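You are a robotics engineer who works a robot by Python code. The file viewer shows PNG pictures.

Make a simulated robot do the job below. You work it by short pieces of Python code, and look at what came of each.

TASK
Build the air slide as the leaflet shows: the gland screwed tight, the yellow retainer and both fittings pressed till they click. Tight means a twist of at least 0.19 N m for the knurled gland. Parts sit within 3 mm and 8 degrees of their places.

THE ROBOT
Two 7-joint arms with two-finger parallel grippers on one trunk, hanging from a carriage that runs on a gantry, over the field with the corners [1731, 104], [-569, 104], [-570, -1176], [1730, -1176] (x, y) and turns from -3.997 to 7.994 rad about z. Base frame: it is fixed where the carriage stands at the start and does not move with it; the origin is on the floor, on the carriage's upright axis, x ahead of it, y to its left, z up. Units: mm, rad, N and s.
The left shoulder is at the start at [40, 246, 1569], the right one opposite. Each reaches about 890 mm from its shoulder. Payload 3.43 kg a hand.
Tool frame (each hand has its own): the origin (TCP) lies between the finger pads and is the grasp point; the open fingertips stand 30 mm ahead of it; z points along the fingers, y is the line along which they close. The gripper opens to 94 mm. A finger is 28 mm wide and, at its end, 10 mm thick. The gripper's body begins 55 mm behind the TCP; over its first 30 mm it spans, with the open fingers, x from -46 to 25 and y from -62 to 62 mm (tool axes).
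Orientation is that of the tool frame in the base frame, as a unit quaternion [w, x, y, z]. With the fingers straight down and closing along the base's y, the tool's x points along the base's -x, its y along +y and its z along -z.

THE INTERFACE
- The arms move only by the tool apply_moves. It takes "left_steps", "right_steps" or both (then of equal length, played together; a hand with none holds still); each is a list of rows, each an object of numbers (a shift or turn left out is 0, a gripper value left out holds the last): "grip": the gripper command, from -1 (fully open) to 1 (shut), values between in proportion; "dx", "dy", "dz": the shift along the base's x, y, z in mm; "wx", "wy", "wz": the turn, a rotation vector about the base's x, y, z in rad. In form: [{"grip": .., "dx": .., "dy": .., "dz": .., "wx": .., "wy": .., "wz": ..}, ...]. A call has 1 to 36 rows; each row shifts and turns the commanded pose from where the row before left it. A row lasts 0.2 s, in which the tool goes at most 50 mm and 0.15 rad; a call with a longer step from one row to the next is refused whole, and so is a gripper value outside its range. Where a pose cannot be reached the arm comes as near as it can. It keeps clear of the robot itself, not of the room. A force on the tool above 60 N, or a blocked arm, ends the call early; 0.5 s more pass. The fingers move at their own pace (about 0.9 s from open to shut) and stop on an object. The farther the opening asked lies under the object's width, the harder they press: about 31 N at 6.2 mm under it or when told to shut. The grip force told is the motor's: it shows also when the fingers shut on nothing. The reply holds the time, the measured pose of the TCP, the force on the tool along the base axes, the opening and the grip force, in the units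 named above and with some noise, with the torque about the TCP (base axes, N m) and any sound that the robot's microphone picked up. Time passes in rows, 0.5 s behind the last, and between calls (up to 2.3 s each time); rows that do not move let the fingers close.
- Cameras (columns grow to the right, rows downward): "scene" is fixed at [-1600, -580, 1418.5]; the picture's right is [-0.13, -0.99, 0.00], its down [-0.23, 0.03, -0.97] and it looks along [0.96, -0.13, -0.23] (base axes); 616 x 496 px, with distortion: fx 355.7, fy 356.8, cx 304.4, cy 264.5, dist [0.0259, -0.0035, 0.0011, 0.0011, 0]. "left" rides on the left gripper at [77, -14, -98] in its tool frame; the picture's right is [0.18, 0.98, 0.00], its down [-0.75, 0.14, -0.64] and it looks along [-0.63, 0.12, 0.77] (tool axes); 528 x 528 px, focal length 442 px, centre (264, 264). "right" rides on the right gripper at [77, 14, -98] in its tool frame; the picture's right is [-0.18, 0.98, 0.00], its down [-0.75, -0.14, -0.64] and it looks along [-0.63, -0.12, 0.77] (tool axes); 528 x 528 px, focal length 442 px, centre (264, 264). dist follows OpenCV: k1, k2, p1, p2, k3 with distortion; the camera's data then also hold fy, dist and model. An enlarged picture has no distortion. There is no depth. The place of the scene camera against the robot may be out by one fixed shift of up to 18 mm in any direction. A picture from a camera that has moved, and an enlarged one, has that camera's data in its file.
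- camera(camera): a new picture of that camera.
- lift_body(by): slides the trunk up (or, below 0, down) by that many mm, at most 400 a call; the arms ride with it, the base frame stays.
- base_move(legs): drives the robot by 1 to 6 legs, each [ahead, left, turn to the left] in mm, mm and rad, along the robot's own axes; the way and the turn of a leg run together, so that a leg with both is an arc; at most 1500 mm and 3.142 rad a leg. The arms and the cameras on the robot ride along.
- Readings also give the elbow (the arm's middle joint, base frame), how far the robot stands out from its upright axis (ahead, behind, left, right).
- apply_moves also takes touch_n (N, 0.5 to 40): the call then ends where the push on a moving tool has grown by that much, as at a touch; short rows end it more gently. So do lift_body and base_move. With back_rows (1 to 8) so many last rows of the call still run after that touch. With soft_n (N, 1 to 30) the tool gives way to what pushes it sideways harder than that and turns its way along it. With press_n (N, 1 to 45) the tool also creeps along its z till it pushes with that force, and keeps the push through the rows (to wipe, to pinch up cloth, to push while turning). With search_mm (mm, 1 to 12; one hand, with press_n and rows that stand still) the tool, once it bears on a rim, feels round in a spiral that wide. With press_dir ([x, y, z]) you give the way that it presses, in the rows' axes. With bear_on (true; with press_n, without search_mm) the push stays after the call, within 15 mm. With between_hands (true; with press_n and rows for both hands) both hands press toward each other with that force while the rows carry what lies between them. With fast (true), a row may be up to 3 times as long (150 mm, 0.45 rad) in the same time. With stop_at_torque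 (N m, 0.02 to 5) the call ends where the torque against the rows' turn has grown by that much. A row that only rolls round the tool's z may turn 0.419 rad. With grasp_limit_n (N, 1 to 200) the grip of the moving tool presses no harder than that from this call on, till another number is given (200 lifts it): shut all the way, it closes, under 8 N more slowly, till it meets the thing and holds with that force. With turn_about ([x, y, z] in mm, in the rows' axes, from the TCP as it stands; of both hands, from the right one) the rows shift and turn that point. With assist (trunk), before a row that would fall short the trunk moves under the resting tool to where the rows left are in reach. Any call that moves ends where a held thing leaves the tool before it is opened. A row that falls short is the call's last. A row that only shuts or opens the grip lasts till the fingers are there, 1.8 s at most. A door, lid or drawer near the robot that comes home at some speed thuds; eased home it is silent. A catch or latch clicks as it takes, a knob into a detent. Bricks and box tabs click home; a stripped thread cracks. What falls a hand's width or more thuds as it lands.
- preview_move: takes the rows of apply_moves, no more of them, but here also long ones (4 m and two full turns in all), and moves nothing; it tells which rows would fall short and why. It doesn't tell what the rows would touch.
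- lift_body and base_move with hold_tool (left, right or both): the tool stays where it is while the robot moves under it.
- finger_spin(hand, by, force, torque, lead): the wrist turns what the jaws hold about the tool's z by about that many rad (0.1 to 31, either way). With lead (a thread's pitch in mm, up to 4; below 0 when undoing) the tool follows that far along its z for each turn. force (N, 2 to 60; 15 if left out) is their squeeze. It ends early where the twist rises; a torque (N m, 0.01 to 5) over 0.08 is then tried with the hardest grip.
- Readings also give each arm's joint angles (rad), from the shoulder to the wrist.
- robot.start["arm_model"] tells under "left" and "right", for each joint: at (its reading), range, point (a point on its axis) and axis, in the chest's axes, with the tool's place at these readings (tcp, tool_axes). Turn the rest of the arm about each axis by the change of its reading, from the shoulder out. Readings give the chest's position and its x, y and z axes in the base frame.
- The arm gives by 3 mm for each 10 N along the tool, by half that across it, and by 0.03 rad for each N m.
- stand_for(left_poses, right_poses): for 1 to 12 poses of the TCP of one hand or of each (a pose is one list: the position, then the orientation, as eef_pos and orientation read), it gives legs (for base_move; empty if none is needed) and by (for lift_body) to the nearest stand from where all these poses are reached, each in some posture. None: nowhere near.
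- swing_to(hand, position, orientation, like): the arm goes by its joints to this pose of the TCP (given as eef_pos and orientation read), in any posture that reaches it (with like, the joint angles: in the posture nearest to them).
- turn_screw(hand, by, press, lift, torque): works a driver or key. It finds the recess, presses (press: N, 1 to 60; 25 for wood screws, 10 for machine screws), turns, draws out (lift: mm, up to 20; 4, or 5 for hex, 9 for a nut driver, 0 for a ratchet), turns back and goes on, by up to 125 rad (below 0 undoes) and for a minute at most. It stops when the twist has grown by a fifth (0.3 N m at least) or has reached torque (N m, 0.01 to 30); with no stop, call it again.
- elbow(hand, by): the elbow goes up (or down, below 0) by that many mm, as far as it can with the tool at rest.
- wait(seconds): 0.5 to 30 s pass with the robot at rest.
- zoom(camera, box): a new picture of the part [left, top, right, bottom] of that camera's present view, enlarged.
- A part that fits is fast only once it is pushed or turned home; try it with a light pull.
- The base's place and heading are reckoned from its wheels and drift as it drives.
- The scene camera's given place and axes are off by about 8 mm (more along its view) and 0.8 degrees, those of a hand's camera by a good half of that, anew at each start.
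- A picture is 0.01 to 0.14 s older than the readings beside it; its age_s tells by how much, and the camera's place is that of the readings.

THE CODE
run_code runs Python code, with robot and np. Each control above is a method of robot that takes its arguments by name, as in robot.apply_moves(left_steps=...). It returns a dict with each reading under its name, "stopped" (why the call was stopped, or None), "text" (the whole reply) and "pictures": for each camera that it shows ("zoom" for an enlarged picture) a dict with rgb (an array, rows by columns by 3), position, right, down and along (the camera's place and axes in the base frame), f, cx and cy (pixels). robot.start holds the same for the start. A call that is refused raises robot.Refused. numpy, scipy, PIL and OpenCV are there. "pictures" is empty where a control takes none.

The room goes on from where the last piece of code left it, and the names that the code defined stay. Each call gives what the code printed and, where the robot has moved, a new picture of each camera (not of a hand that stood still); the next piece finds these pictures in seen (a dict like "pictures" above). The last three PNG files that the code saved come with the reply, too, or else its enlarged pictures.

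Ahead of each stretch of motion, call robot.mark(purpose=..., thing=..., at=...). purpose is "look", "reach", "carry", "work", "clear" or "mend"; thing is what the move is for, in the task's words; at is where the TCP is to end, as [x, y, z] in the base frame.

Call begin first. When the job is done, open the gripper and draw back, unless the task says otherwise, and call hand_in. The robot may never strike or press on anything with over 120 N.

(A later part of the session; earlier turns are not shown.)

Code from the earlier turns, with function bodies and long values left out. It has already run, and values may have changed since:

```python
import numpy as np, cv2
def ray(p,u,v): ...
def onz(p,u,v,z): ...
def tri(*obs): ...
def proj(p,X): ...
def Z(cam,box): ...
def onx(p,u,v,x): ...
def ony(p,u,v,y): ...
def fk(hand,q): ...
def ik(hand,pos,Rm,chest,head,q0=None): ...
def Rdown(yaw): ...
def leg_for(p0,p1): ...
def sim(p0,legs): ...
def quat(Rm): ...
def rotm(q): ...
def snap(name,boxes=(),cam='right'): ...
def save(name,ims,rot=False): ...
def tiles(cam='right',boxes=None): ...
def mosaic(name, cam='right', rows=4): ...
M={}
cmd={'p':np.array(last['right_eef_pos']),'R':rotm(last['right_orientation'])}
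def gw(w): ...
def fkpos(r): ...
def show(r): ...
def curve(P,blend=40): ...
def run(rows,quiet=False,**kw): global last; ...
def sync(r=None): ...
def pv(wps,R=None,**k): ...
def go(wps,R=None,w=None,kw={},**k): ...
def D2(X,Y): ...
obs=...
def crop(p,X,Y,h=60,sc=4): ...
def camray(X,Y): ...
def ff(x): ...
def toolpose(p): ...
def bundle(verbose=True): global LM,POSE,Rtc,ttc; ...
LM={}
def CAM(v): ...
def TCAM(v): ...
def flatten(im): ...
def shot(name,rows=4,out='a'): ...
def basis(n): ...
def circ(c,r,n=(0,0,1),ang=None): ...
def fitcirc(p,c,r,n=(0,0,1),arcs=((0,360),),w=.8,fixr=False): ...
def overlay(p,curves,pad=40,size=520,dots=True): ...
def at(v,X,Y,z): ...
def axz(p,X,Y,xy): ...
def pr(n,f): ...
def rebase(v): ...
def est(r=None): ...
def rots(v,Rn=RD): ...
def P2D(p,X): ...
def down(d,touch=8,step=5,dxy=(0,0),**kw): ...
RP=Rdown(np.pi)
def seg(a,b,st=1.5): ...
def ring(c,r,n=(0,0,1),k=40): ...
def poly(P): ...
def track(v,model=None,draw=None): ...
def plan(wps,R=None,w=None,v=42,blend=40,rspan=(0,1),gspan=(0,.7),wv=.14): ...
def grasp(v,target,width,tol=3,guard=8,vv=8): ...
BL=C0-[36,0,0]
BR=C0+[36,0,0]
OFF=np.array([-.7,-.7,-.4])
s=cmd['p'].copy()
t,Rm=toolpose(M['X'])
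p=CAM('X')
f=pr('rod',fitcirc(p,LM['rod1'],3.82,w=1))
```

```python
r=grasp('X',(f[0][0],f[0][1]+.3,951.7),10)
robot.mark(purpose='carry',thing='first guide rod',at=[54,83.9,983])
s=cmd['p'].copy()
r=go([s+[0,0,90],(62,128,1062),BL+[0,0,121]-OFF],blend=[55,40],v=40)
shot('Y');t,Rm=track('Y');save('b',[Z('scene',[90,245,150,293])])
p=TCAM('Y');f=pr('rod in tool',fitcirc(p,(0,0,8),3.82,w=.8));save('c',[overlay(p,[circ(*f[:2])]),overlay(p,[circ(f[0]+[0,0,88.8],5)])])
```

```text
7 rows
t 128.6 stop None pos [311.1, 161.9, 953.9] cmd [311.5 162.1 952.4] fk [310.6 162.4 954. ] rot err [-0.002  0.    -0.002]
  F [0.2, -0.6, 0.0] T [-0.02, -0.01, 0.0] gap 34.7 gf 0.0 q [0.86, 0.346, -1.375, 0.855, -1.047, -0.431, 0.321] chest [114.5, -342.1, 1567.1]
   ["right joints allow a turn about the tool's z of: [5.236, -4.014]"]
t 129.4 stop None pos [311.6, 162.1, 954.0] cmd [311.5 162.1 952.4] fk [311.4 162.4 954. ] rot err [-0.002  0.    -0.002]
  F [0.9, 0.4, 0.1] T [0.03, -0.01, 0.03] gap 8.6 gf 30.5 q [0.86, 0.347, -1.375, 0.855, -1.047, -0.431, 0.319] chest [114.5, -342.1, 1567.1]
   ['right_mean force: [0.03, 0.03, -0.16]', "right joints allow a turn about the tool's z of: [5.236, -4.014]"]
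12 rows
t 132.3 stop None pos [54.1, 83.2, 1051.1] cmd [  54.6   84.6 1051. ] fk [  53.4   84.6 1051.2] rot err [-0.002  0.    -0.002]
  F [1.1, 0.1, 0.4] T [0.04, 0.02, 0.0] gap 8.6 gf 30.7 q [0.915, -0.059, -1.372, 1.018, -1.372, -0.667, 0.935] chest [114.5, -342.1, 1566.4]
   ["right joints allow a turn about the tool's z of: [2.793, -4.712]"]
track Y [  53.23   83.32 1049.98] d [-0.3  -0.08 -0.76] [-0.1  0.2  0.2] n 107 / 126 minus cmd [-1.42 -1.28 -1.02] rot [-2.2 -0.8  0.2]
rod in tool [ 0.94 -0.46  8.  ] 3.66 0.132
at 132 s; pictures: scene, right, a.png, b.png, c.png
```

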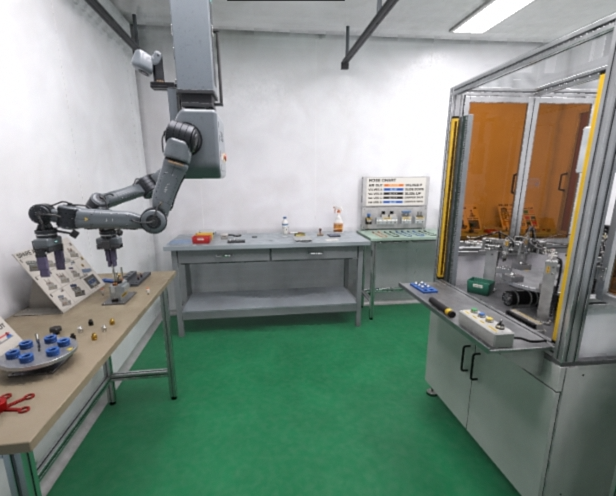

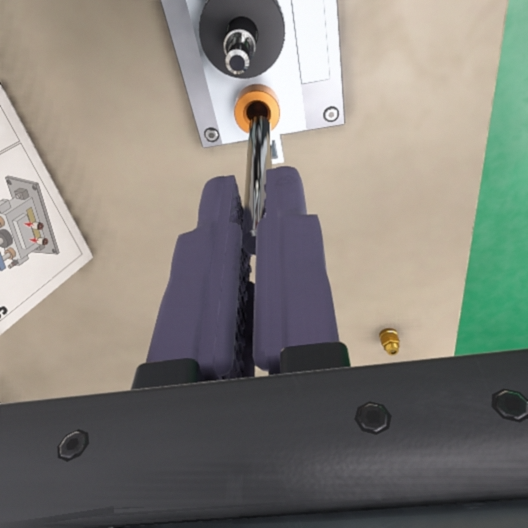

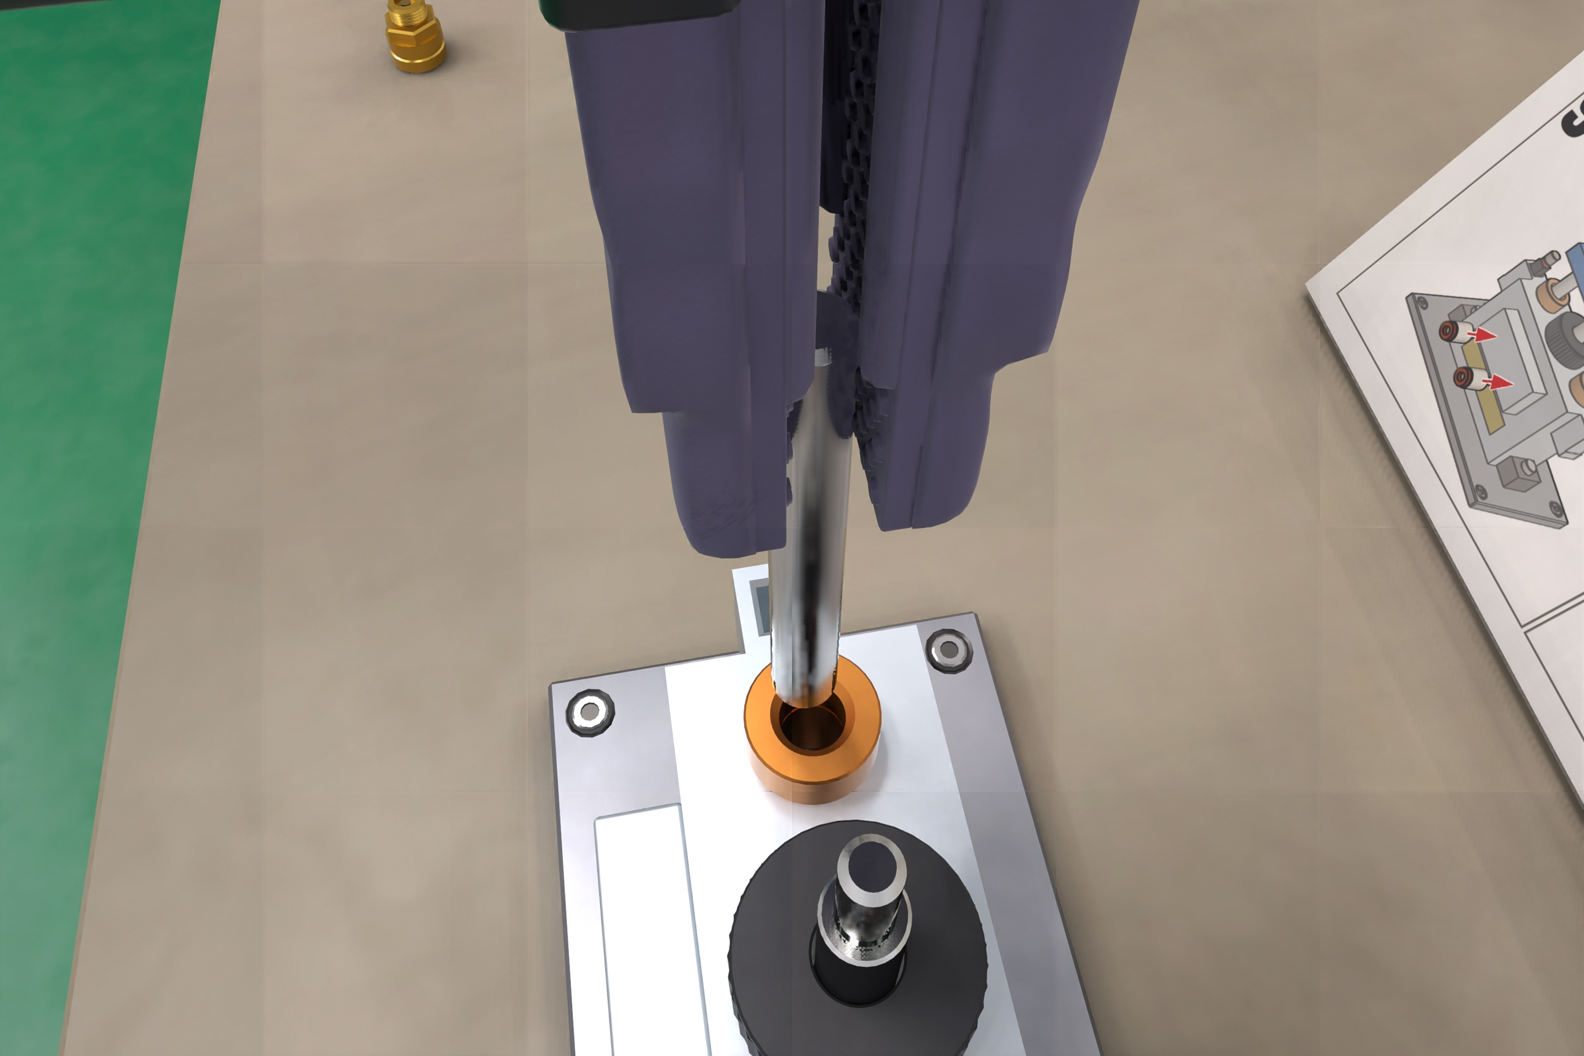

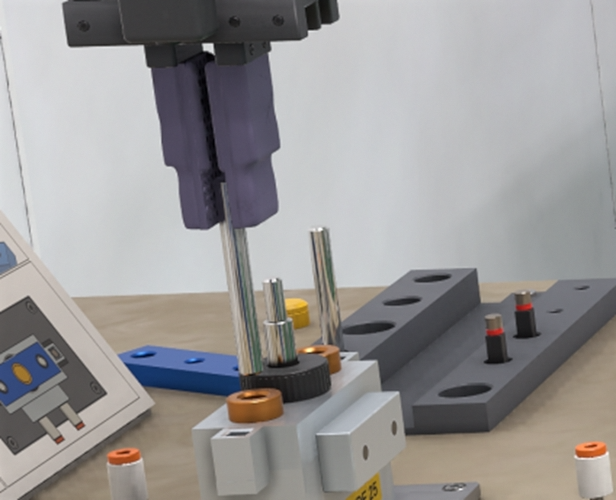

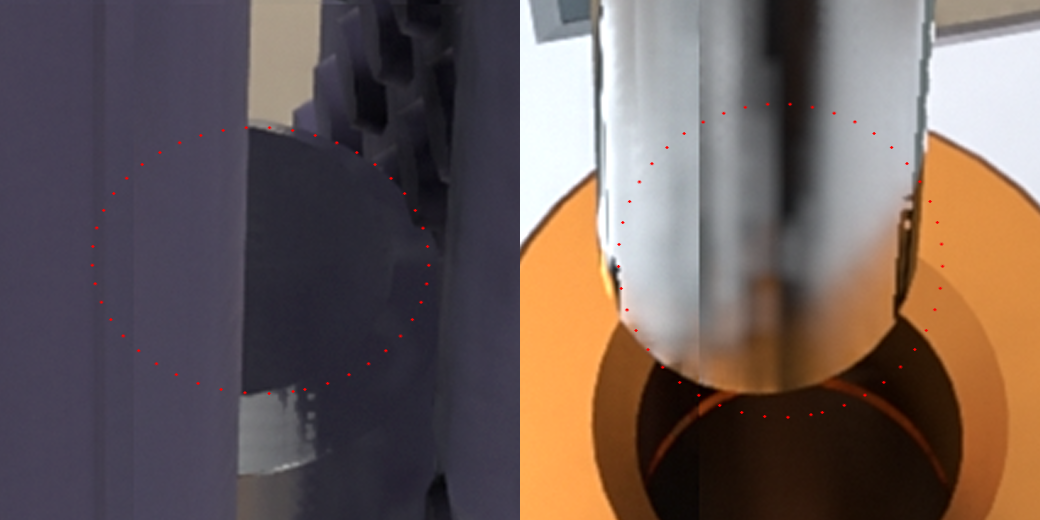

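```python
p=TCAM('Y');f=pr('tip in tool',fitcirc(p,(-.7,.2,99.1),5,arcs=((-80,80),),w=.6,fixr=True))
g=pr('bush',fitcirc(CAM('Y'),BL+[0,0,10],10.55,arcs=((-130,130),),w=.4));g2=pr('bush',fitcirc(CAM('Y'),BL+[0,0,10],6.74,arcs=((-110,110),),w=.5))
t,Rm=POSE['Y'];tip=t+Rm@f[0];need=g2[0]-tip;print('need',need)
save('c',[overlay(p,[circ(*f[:2])]),overlay(CAM('Y'),[circ(*g[:2]),circ(*g2[:2])])])
def blendneed(v,need,k=.6): 
    e=POSE[v][0]-M[v]['cmd'][0]-OFF;return (need+k*e)[:2]
d=blendneed('Y',need);print(d);assert np.abs(d).max()<2.5
def insert(dxy,depth,gap,touch=8,fast=5):
    rows=[dict(dx=float(dxy[0]),dy=float(dxy[1]),dz=-2)];z=2
    while z<depth-.01:
        st=2.5 if gap-3<z<gap+4 else fast;st=min(st,depth-z);rows.append(dict(dz=-st));z+=st
    r=run(rows,touch_n=touch)
    if r['stopped']: cmd['p'][2]=est()[0][2]-OFF[2]-.3
    print('  est',est()[0].round(2));return r
r=insert(d,76,10)
shot('Y2');t,Rm=track('Y2');save('b',[Z('scene',[95,255,145,295])])
```

```text
tip in tool [-0.78 -0.11 99.1 ] 5.0 0.017
bush [ 53.93  84.35 939.6 ] 10.84 0.079
bush [ 54.14  84.38 939.6 ] 6.76 0.003
need [  1.61399862   1.18099192 -11.28125069]
[1.18102734 0.83293807]
t 136.1 stop stopped in row 16 (right hand): the force on the tool changed by as much as was asked; the commanded pose now lies on the row's line, as far along as the tool got pos [55.3, 84.1, 984.0] cmd [ 55.8  85.4 975. ] fk [ 54.9  85.5 985.2] rot err [-0.002  0.    -0.002]
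  F [-0.1, -0.2, 0.7] T [-0.04, 0.01, 0.02] gap 8.6 gf 31.2 q [0.857, -0.115, -1.447, 0.799, -1.15, -0.621, 0.728] chest [114.5, -342.1, 1566.3]
   ["right joints allow a turn about the tool's z of: [3.491, -4.538]", "stopped in row 16 (right hand): the force on the tool changed by as much as was asked; the commanded pose now lies on the row's line, as far along as the tool got"]
  est [ 55.02  85.05 984.77]
track Y2 [ 54.3   84.41 984.17] d [-0.86  0.01 -0.54] [-0.1  0.3  0.6] n 97 / 106 minus cmd [-1.53 -1.02 -0.7 ] rot [-2.7  0.3  0.2]
at 136 s; pictures: scene, right, c.png, a.png, b.png
```

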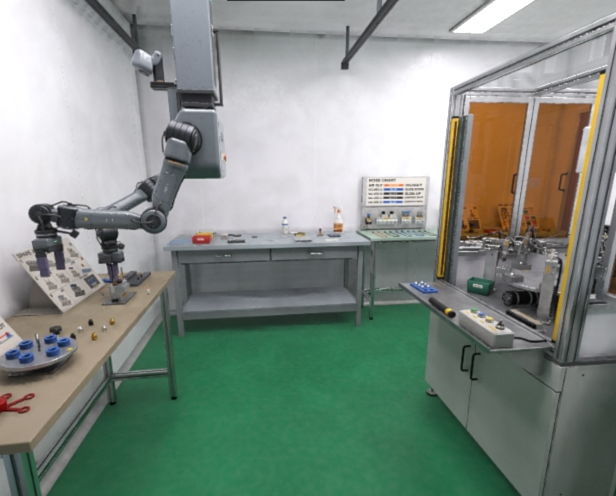

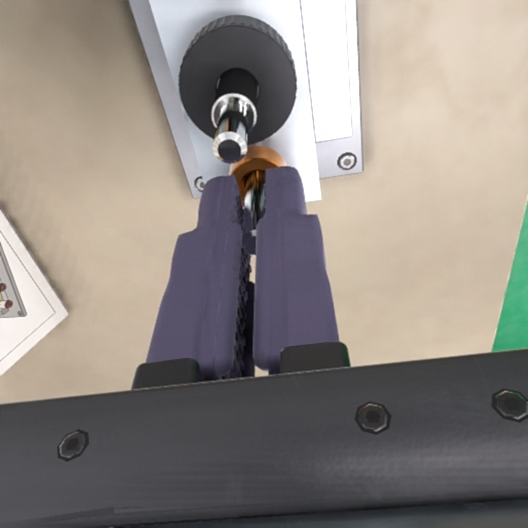

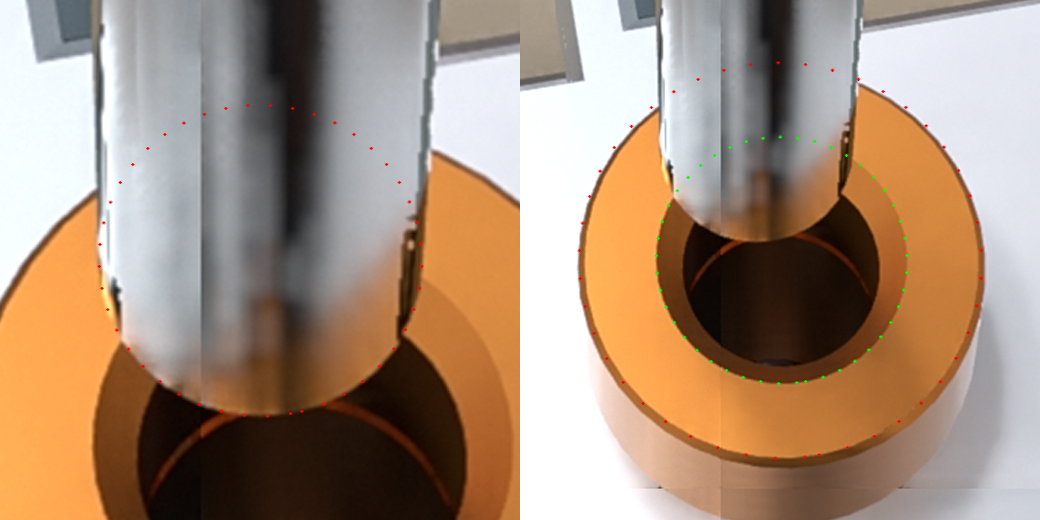

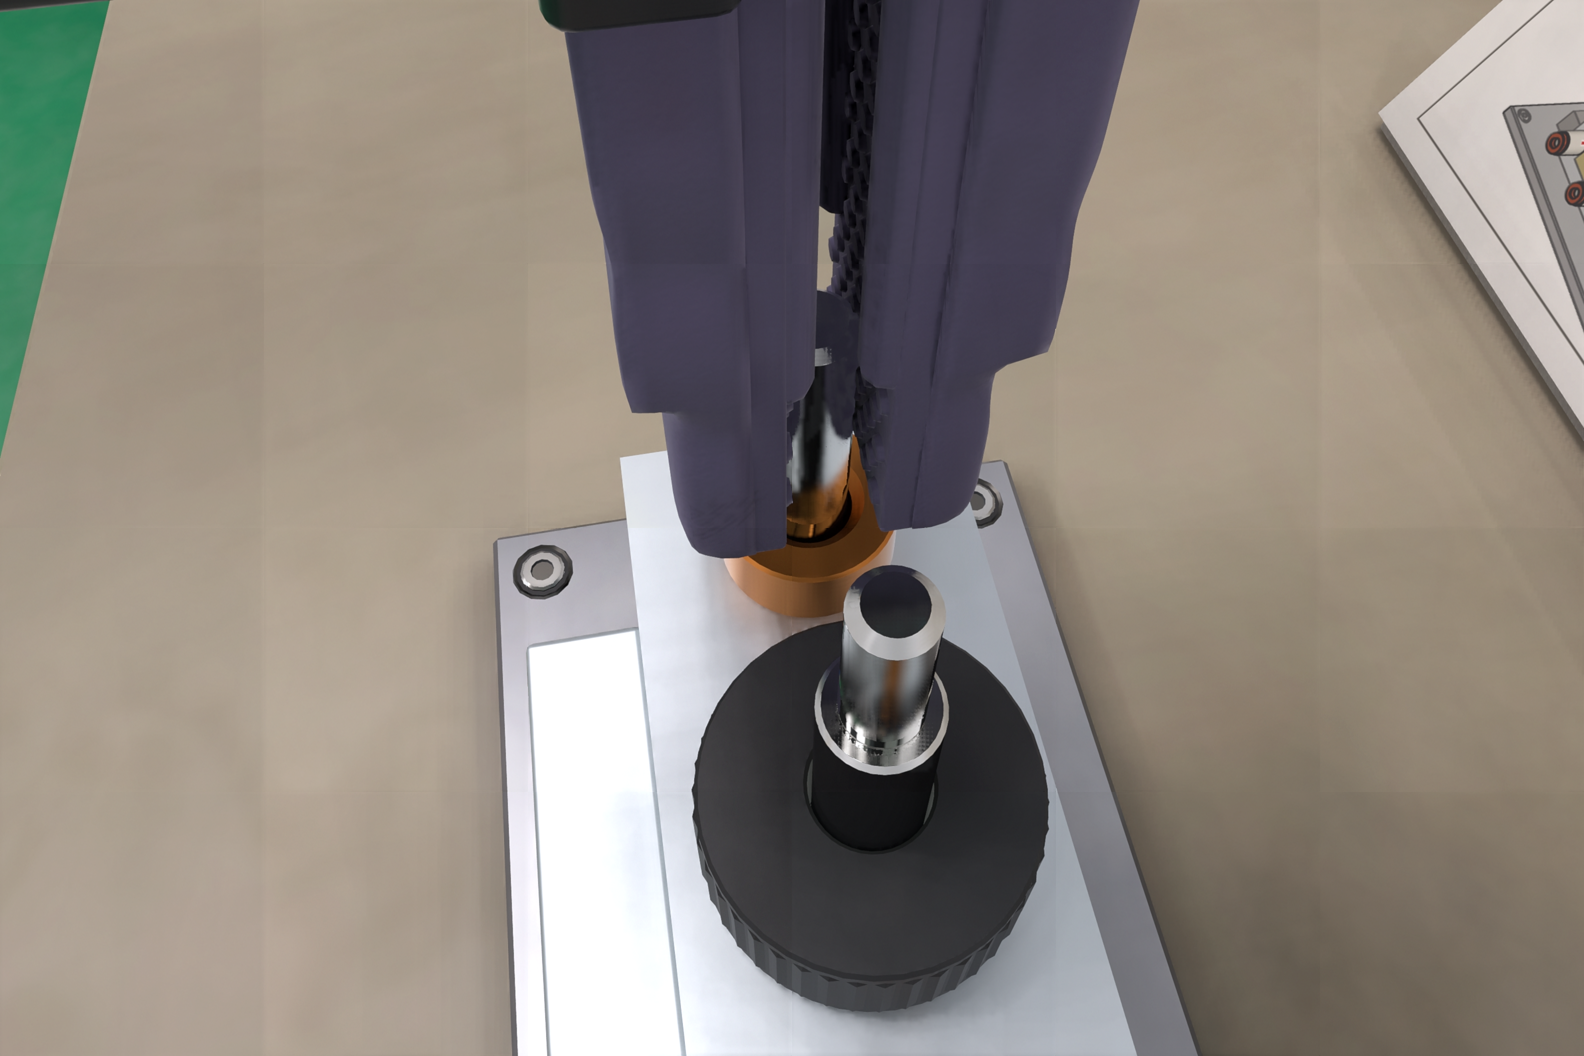

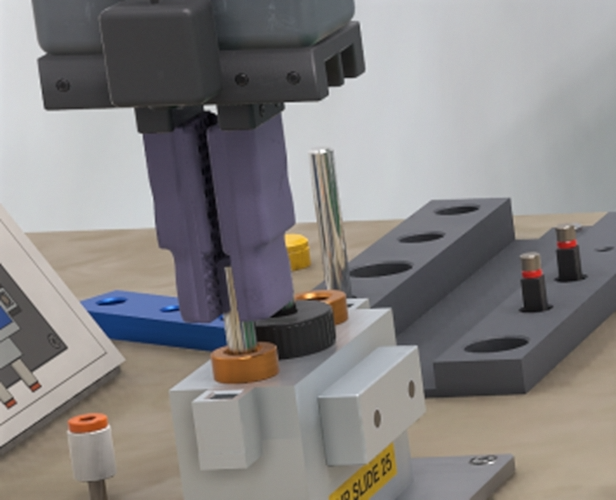

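```python
OFF=np.array([-1.1,-.8,-.4])
robot.mark(purpose='clear',thing='first guide rod',at=[54,84,1030])
run([{'grip':gw(28)}],quiet=True)
robot.mark(purpose='reach',thing='second guide rod',at=[360,162,953])
s=cmd['p'].copy()
r=go([s+[0,0,54],(335,158,1015),np.array([360,162,984])-OFF],RP,blend=[22,50],v=44)
shot('Z1',out='d');t,Rm=toolpose(M['Z1']);print(t,t-cmd['p'])
p=CAM('Z1');f=pr('rod',fitcirc(p,LM['rod2']+[.8,.3,0],3.82,w=1));save('c',[overlay(p,[circ(*f[:2]),circ([*f[0][:2],875],5)])])
assert abs(f[1]-3.82)<.1 and f[2]<.06
r=grasp('Z1',(f[0][0],f[0][1],952.5),10);zg=est()[0][2]
robot.mark(purpose='carry',thing='second guide rod',at=[126,83.9,984])
s=cmd['p'].copy()
r=go([s+[0,0,90],(150,92,1062),BR+[0,0,121]-OFF],blend=[55,30],v=42)
shot('Z2');t,Rm=track('Z2');save('b',[Z('scene',[90,245,150,293])])
p=TCAM('Z2');f=pr('tip in tool',fitcirc(p,(0,0,zg-943.7+88.8),5,arcs=((-80,80),),w=.9,fixr=True))
g2=pr('bush',fitcirc(CAM('Z2'),BR+[0,0,10],6.74,arcs=((-110,110),),w=.5))
need=g2[0]-(t+Rm@f[0]);print('need',need,blendneed('Z2',need))
save('c',[overlay(p,[circ(*f[:2])]),overlay(CAM('Z2'),[circ(*g2[:2])])])
```

```text
12 rows
t 139.6 stop None pos [360.5, 162.3, 983.9] cmd [361.1 162.8 984.4] fk [361.7 162.5 983.8] rot err [-0.002  0.    -0.002]
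  F [0.7, -0.7, -0.1] T [-0.03, 0.03, 0.0] gap 27.5 gf 0.1 q [0.873, 0.496, -1.332, 1.005, -1.117, -0.428, 0.33] chest [114.6, -342.1, 1566.4]
   ["right joints allow a turn about the tool's z of: [5.585, -4.014]"]
[360.93901254 162.0776779  983.88423302] [-0.16098746 -0.7223221  -0.51576698]
rod [360.02 162.28 943.66] 3.8 0.027
7 rows
t 141.6 stop None pos [360.8, 163.4, 953.7] cmd [360.2 163.  953. ] fk [359.8 163.8 952.7] rot err [-0.002  0.    -0.002]
  F [-1.0, 0.5, 0.2] T [0.0, 0.02, -0.01] gap 27.5 gf 0.1 q [0.853, 0.428, -1.358, 0.862, -1.038, -0.394, 0.25] chest [114.5, -342.1, 1566.4]
   ["right joints allow a turn about the tool's z of: [5.585, -4.014]"]
t 142.6 stop None pos [360.7, 163.3, 953.6] cmd [360.2 163.  953. ] fk [359.8 163.8 952.7] rot err [-0.004  0.     0.   ]
  F [-0.2, -0.1, -0.3] T [-0.03, 0.0, 0.0] gap 8.8 gf 30.9 q [0.853, 0.428, -1.358, 0.862, -1.038, -0.394, 0.25] chest [114.5, -342.1, 1566.4]
   ['right_mean force: [-0.24, -0.05, 0.11]', "right joints allow a turn about the tool's z of: [5.585, -4.014]"]
11 rows
t 145.2 stop None pos [126.5, 84.1, 1048.5] cmd [ 127.    84.7 1051. ] fk [ 127.3   85.  1050. ] rot err [-0.002  0.     0.   ]
  F [-0.3, -0.4, 0.5] T [0.0, 0.01, -0.01] gap 8.8 gf 30.8 q [1.042, 0.159, -1.606, 1.281, -1.292, -0.461, 1.061] chest [114.6, -342.2, 1566.3]
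   ["right joints allow a turn about the tool's z of: [2.094, -4.538]"]
track Z2 [ 126.42   83.78 1048.62] d [-0.11 -0.24 -0.58] [-0.2  0.   0.2] n 137 / 153 minus cmd [-0.63 -0.92 -2.38] rot [-3.2 -0.3  0.9]
tip in tool [ 0.89  0.28 98.11] 5.0 0.014
bush [125.49  83.98 939.6 ] 6.76 0.004
need [ -1.84877577   0.7851173  -10.90601923] [-1.56426085  0.71601782]
at 145 s; pictures: scene, right, a.png, b.png, c.png
```

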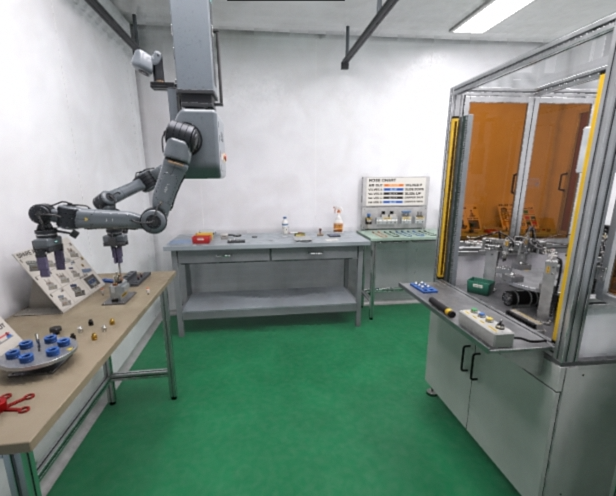

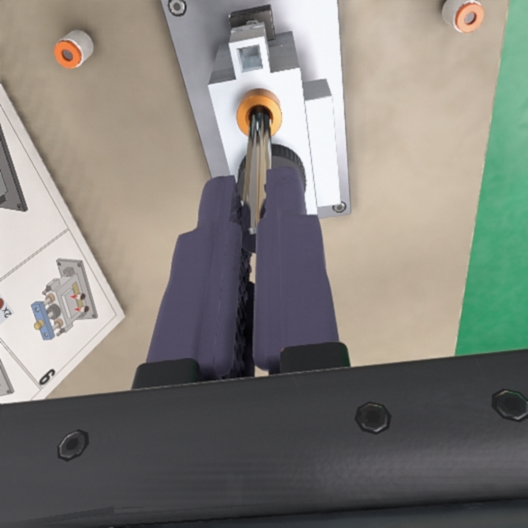

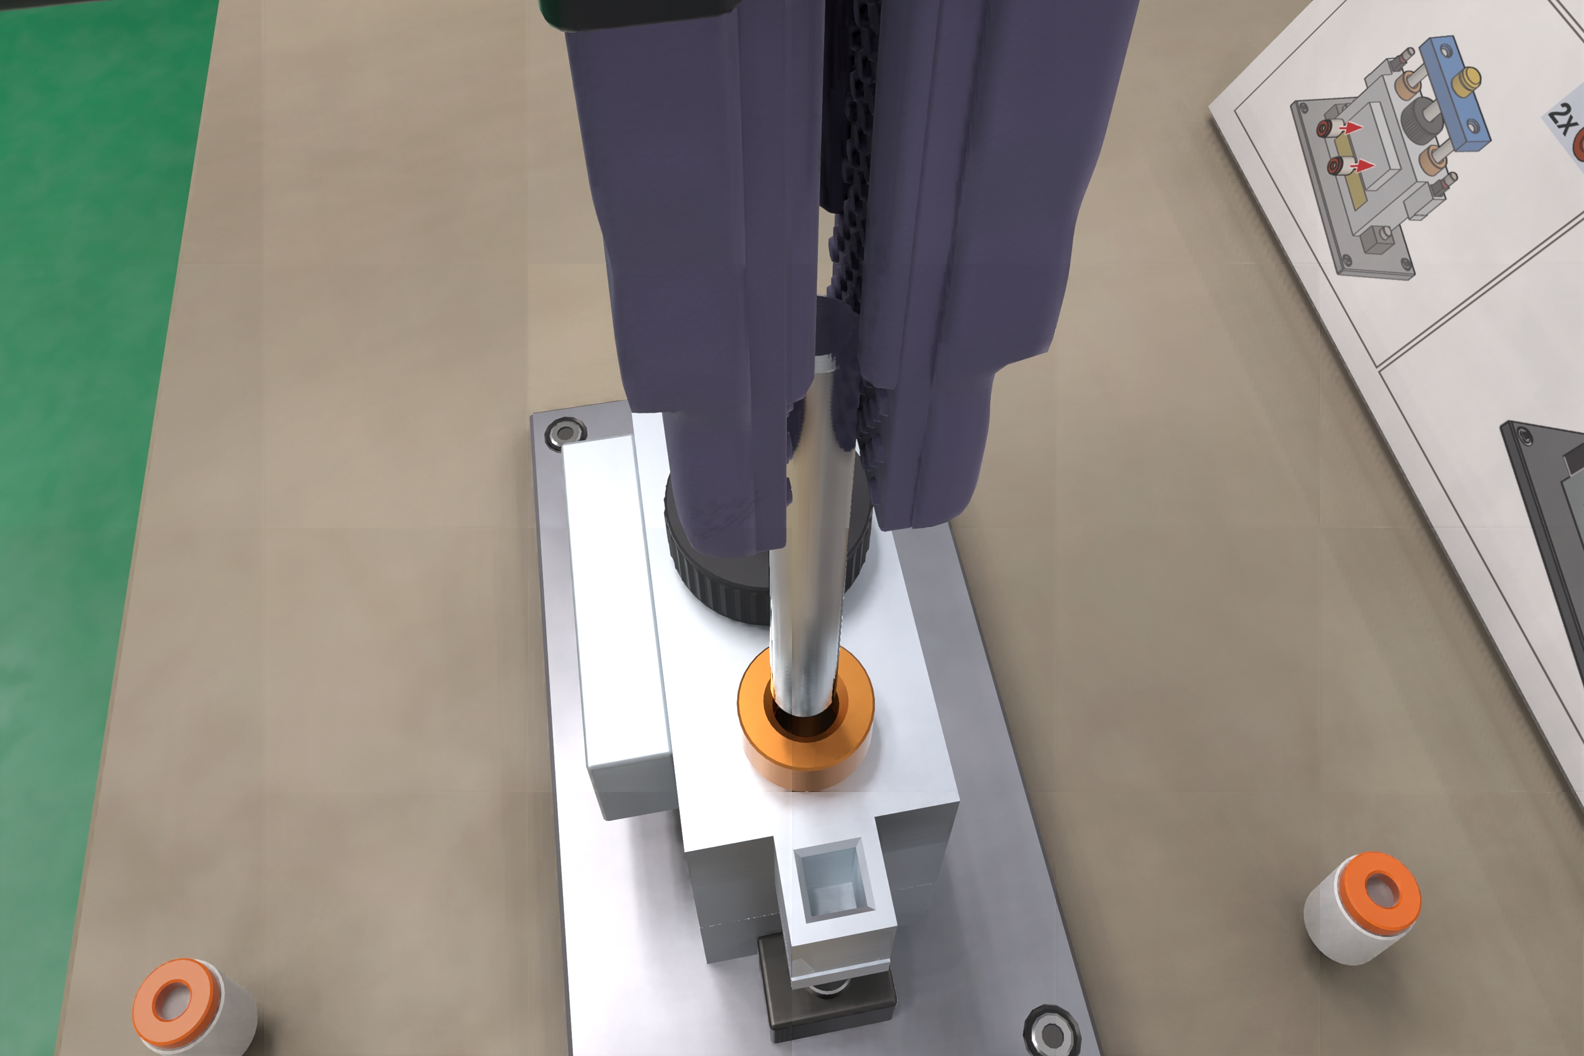

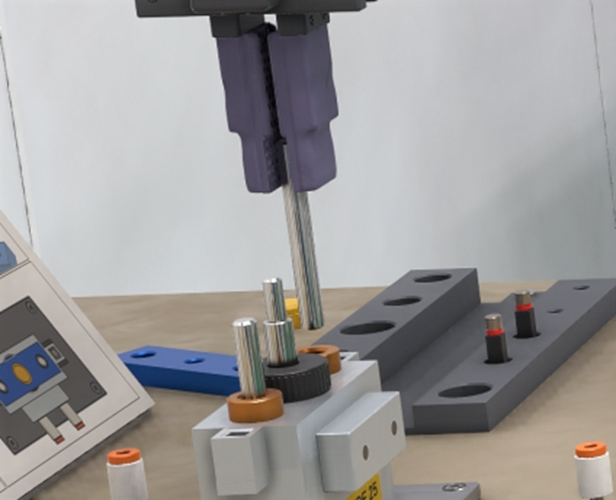

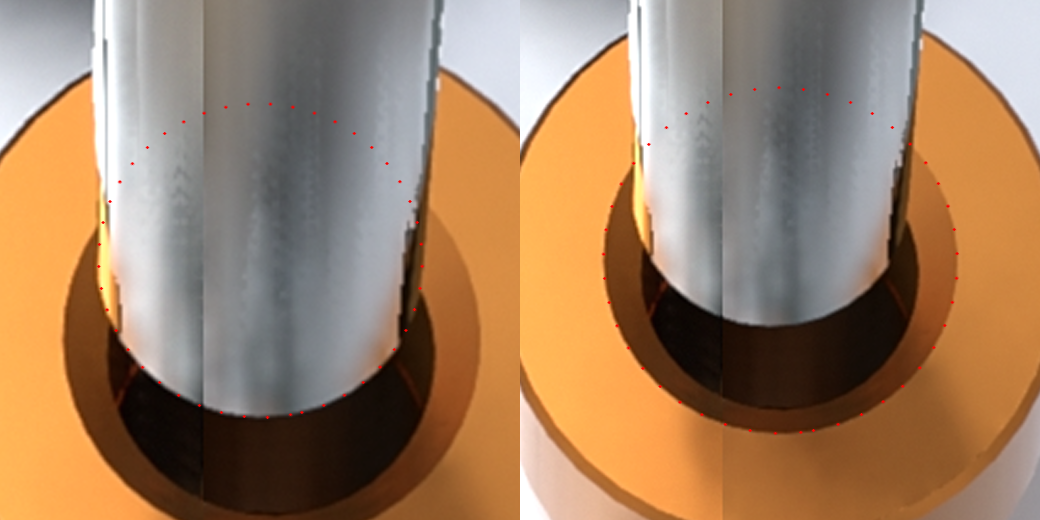

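```python
r=insert(blendneed('Z2',need),73,10)
shot('Z3',out='d');t,Rm=track('Z3');save('b',[Z('scene',[95,255,145,295])])
print([at('W2',*x,929.6).round(2) for x in[(793,611),(893,596),(915,691),(809,708)]])
print([at('O',*x,929.6).round(2) for x in[(234,507),(331,495),(327,580),(226,595)]])
print([at('O',*x,928.4).round(2) for x in[(245,519),(324,509)]])
def sq(c,h,a=0):
    P=[np.array(c)+h*np.sqrt(2)*np.array([np.cos(a+np.pi/4+k*np.pi/2),np.sin(a+np.pi/4+k*np.pi/2),0]) for k in range(4)];return np.vstack([seg(P[i],P[(i+1)%4],.25)[:,:3] for i in range(4)])
ims=[]
for v,n in(('E','s1'),('E','s2'),('C','s1')):
    f=pr(n,fitcirc(CAM(v),LM[n],3.5,w=.4));c=f[0]
    ims.append(overlay(CAM(v),[circ(c,f[1]),sq(c-[0,0,10],4),sq([c[0],c[1],865.4],4)]))
save('a',ims)
```

```text
t 149.0 stop stopped in row 16 (right hand): the force on the tool changed by as much as was asked; the commanded pose now lies on the row's line, as far along as the tool got pos [123.8, 84.9, 983.0] cmd [125.5  85.4 978. ] fk [124.6  85.7 983.9] rot err [-0.002  0.    -0.002]
  F [0.2, 0.4, -0.2] T [0.02, -0.06, 0.01] gap 8.8 gf 30.7 q [0.96, 0.089, -1.669, 1.065, -1.122, -0.45, 0.897] chest [114.6, -342.1, 1566.3]
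   ["right joints allow a turn about the tool's z of: [4.363, -4.538]", "stopped in row 16 (right hand): the force on the tool changed by as much as was asked; the commanded pose now lies on the row's line, as far along as the tool got"]
  est [124.31  85.4  983.61]
track Z3 [124.08  84.52 982.83] d [-0.07 -0.28 -0.3 ] [-0.  -0.1  0.5] n 126 / 151 minus cmd [-1.4  -0.9  -0.88] rot [-2.3  0.   0.8]
[array([144.65,  78.61, 929.6 ]), array([144.84,  89.31, 929.6 ]), array([155.29,  89.16, 929.6 ]), array([155.13,  78.35, 929.6 ])]
[array([ 24.45,  89.57, 929.6 ]), array([ 35.25,  89.29, 929.6 ]), array([ 35.31,  78.48, 929.6 ]), array([ 24.6 ,  78.53, 929.6 ])]
[array([ 25.39,  88.53, 928.4 ]), array([ 34.21,  88.31, 928.4 ])]
s1 [364.19  82.15 890.36] 3.63 0.017
s2 [414.27  82.12 890.3 ] 3.63 0.014
s1 [364.81  81.88 890.36] 3.92 0.045
at 149 s; pictures: scene, right, d.png, b.png, a.png
```

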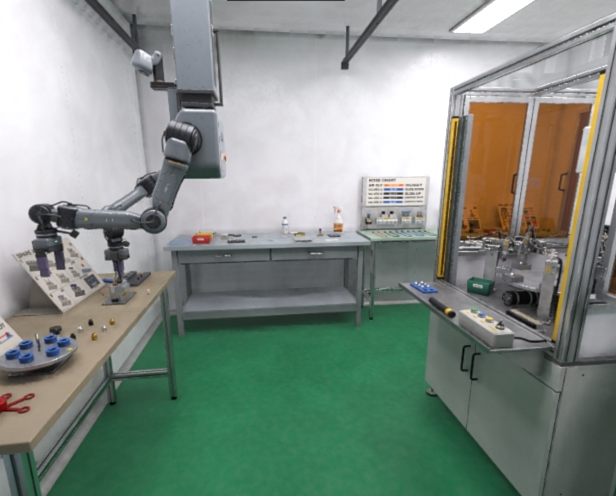

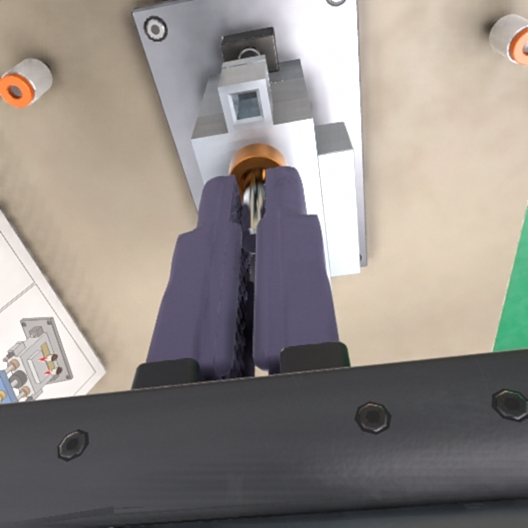

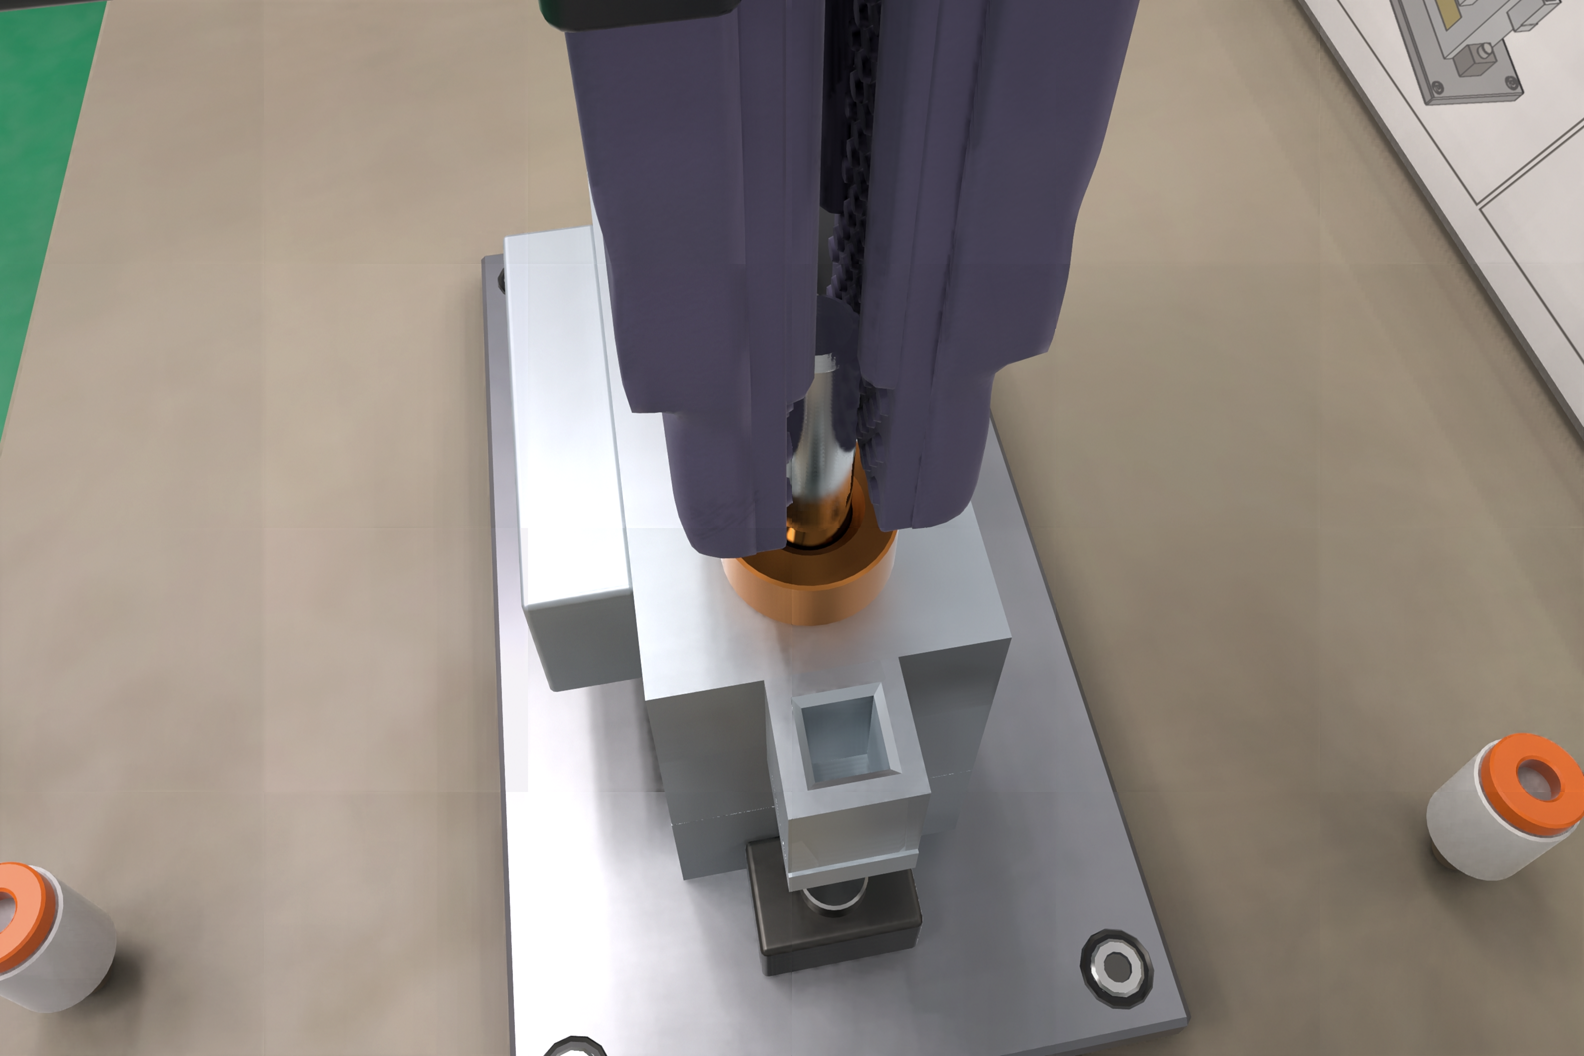

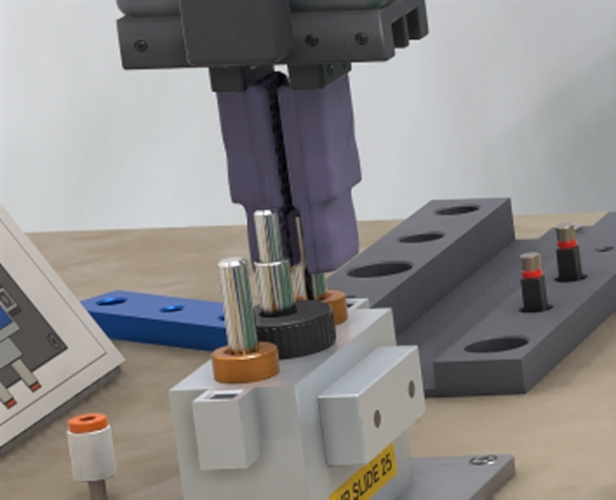

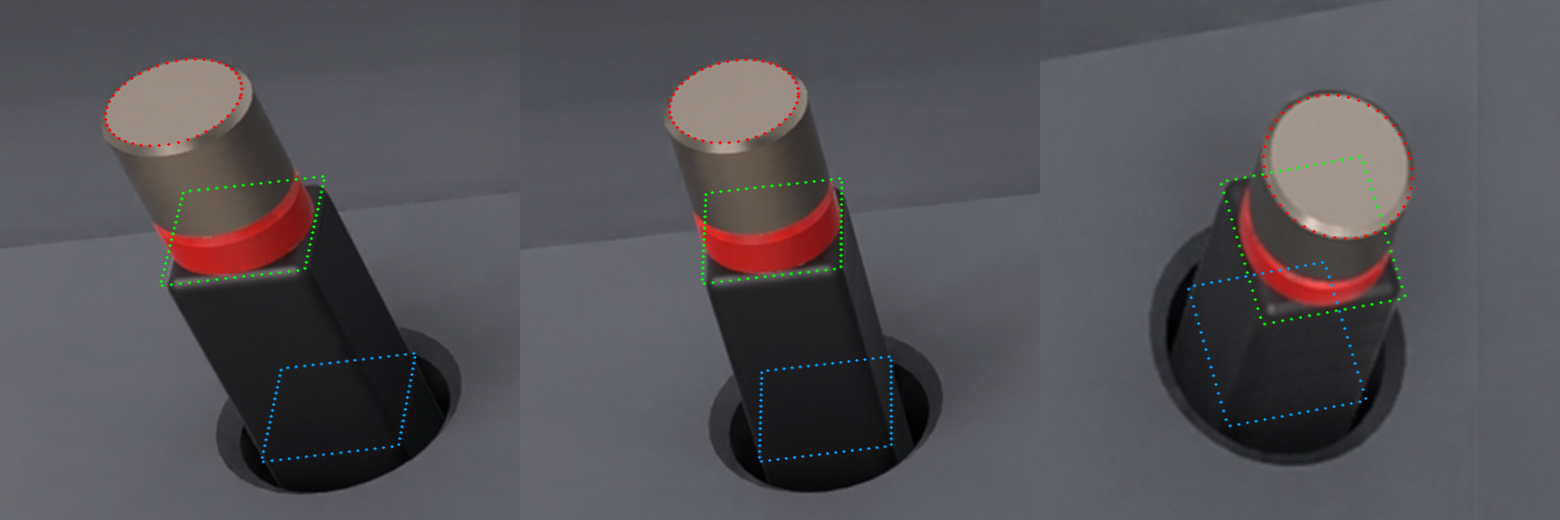

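```python
print('floor',onx(CAM('V'),*D2(853,779),145.55),onx(CAM('Z2'),*D2(832,888),145.55))
OFF=np.array([-1.1,-.85,-.4])
robot.mark(purpose='clear',thing='second guide rod',at=[126,84,1015])
run([{'grip':gw(26)}],quiet=True)
robot.mark(purpose='reach',thing='first sensor',at=[359.5,82,907])
s=cmd['p'].copy()
r=go([s+[6,0,34],(335,82,985),np.array([359.5,82,930])-OFF],RP,blend=[22,55],v=44)
shot('s1');t,Rm=toolpose(M['s1']);print(t,t-cmd['p'])
p=CAM('s1');f=pr('sensor',fitcirc(p,LM['s1']+[.5,0,0],3.63,w=1));c=f[0];save('c',[overlay(p,[circ(c,f[1]),sq(c-[0,0,10],4),sq([c[0],c[1],865.4],4)])])
```

```text
floor [145.55        85.21739237 908.60778734] [145.55        85.02029226 908.00087652]
10 rows
t 152.2 stop None pos [359.8, 81.8, 930.5] cmd [360.6  82.8 930.4] fk [359.5  83.8 930.2] rot err [-0.004  0.     0.   ]
  F [-1.5, 0.9, -0.1] T [0.02, 0.01, -0.01] gap 25.7 gf 0.1 q [0.897, 0.579, -1.714, 1.213, -0.878, -0.337, 0.548] chest [114.5, -342.1, 1566.2]
   ["right joints allow a turn about the tool's z of: [5.236, -4.014]"]
[360.04285667  82.4013418  930.25181388] [-0.55714333 -0.4486582  -0.14818612]
sensor [365.5   82.01 890.36] 3.64 0.005
at 152 s; pictures: scene, right, a.png, c.png
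```

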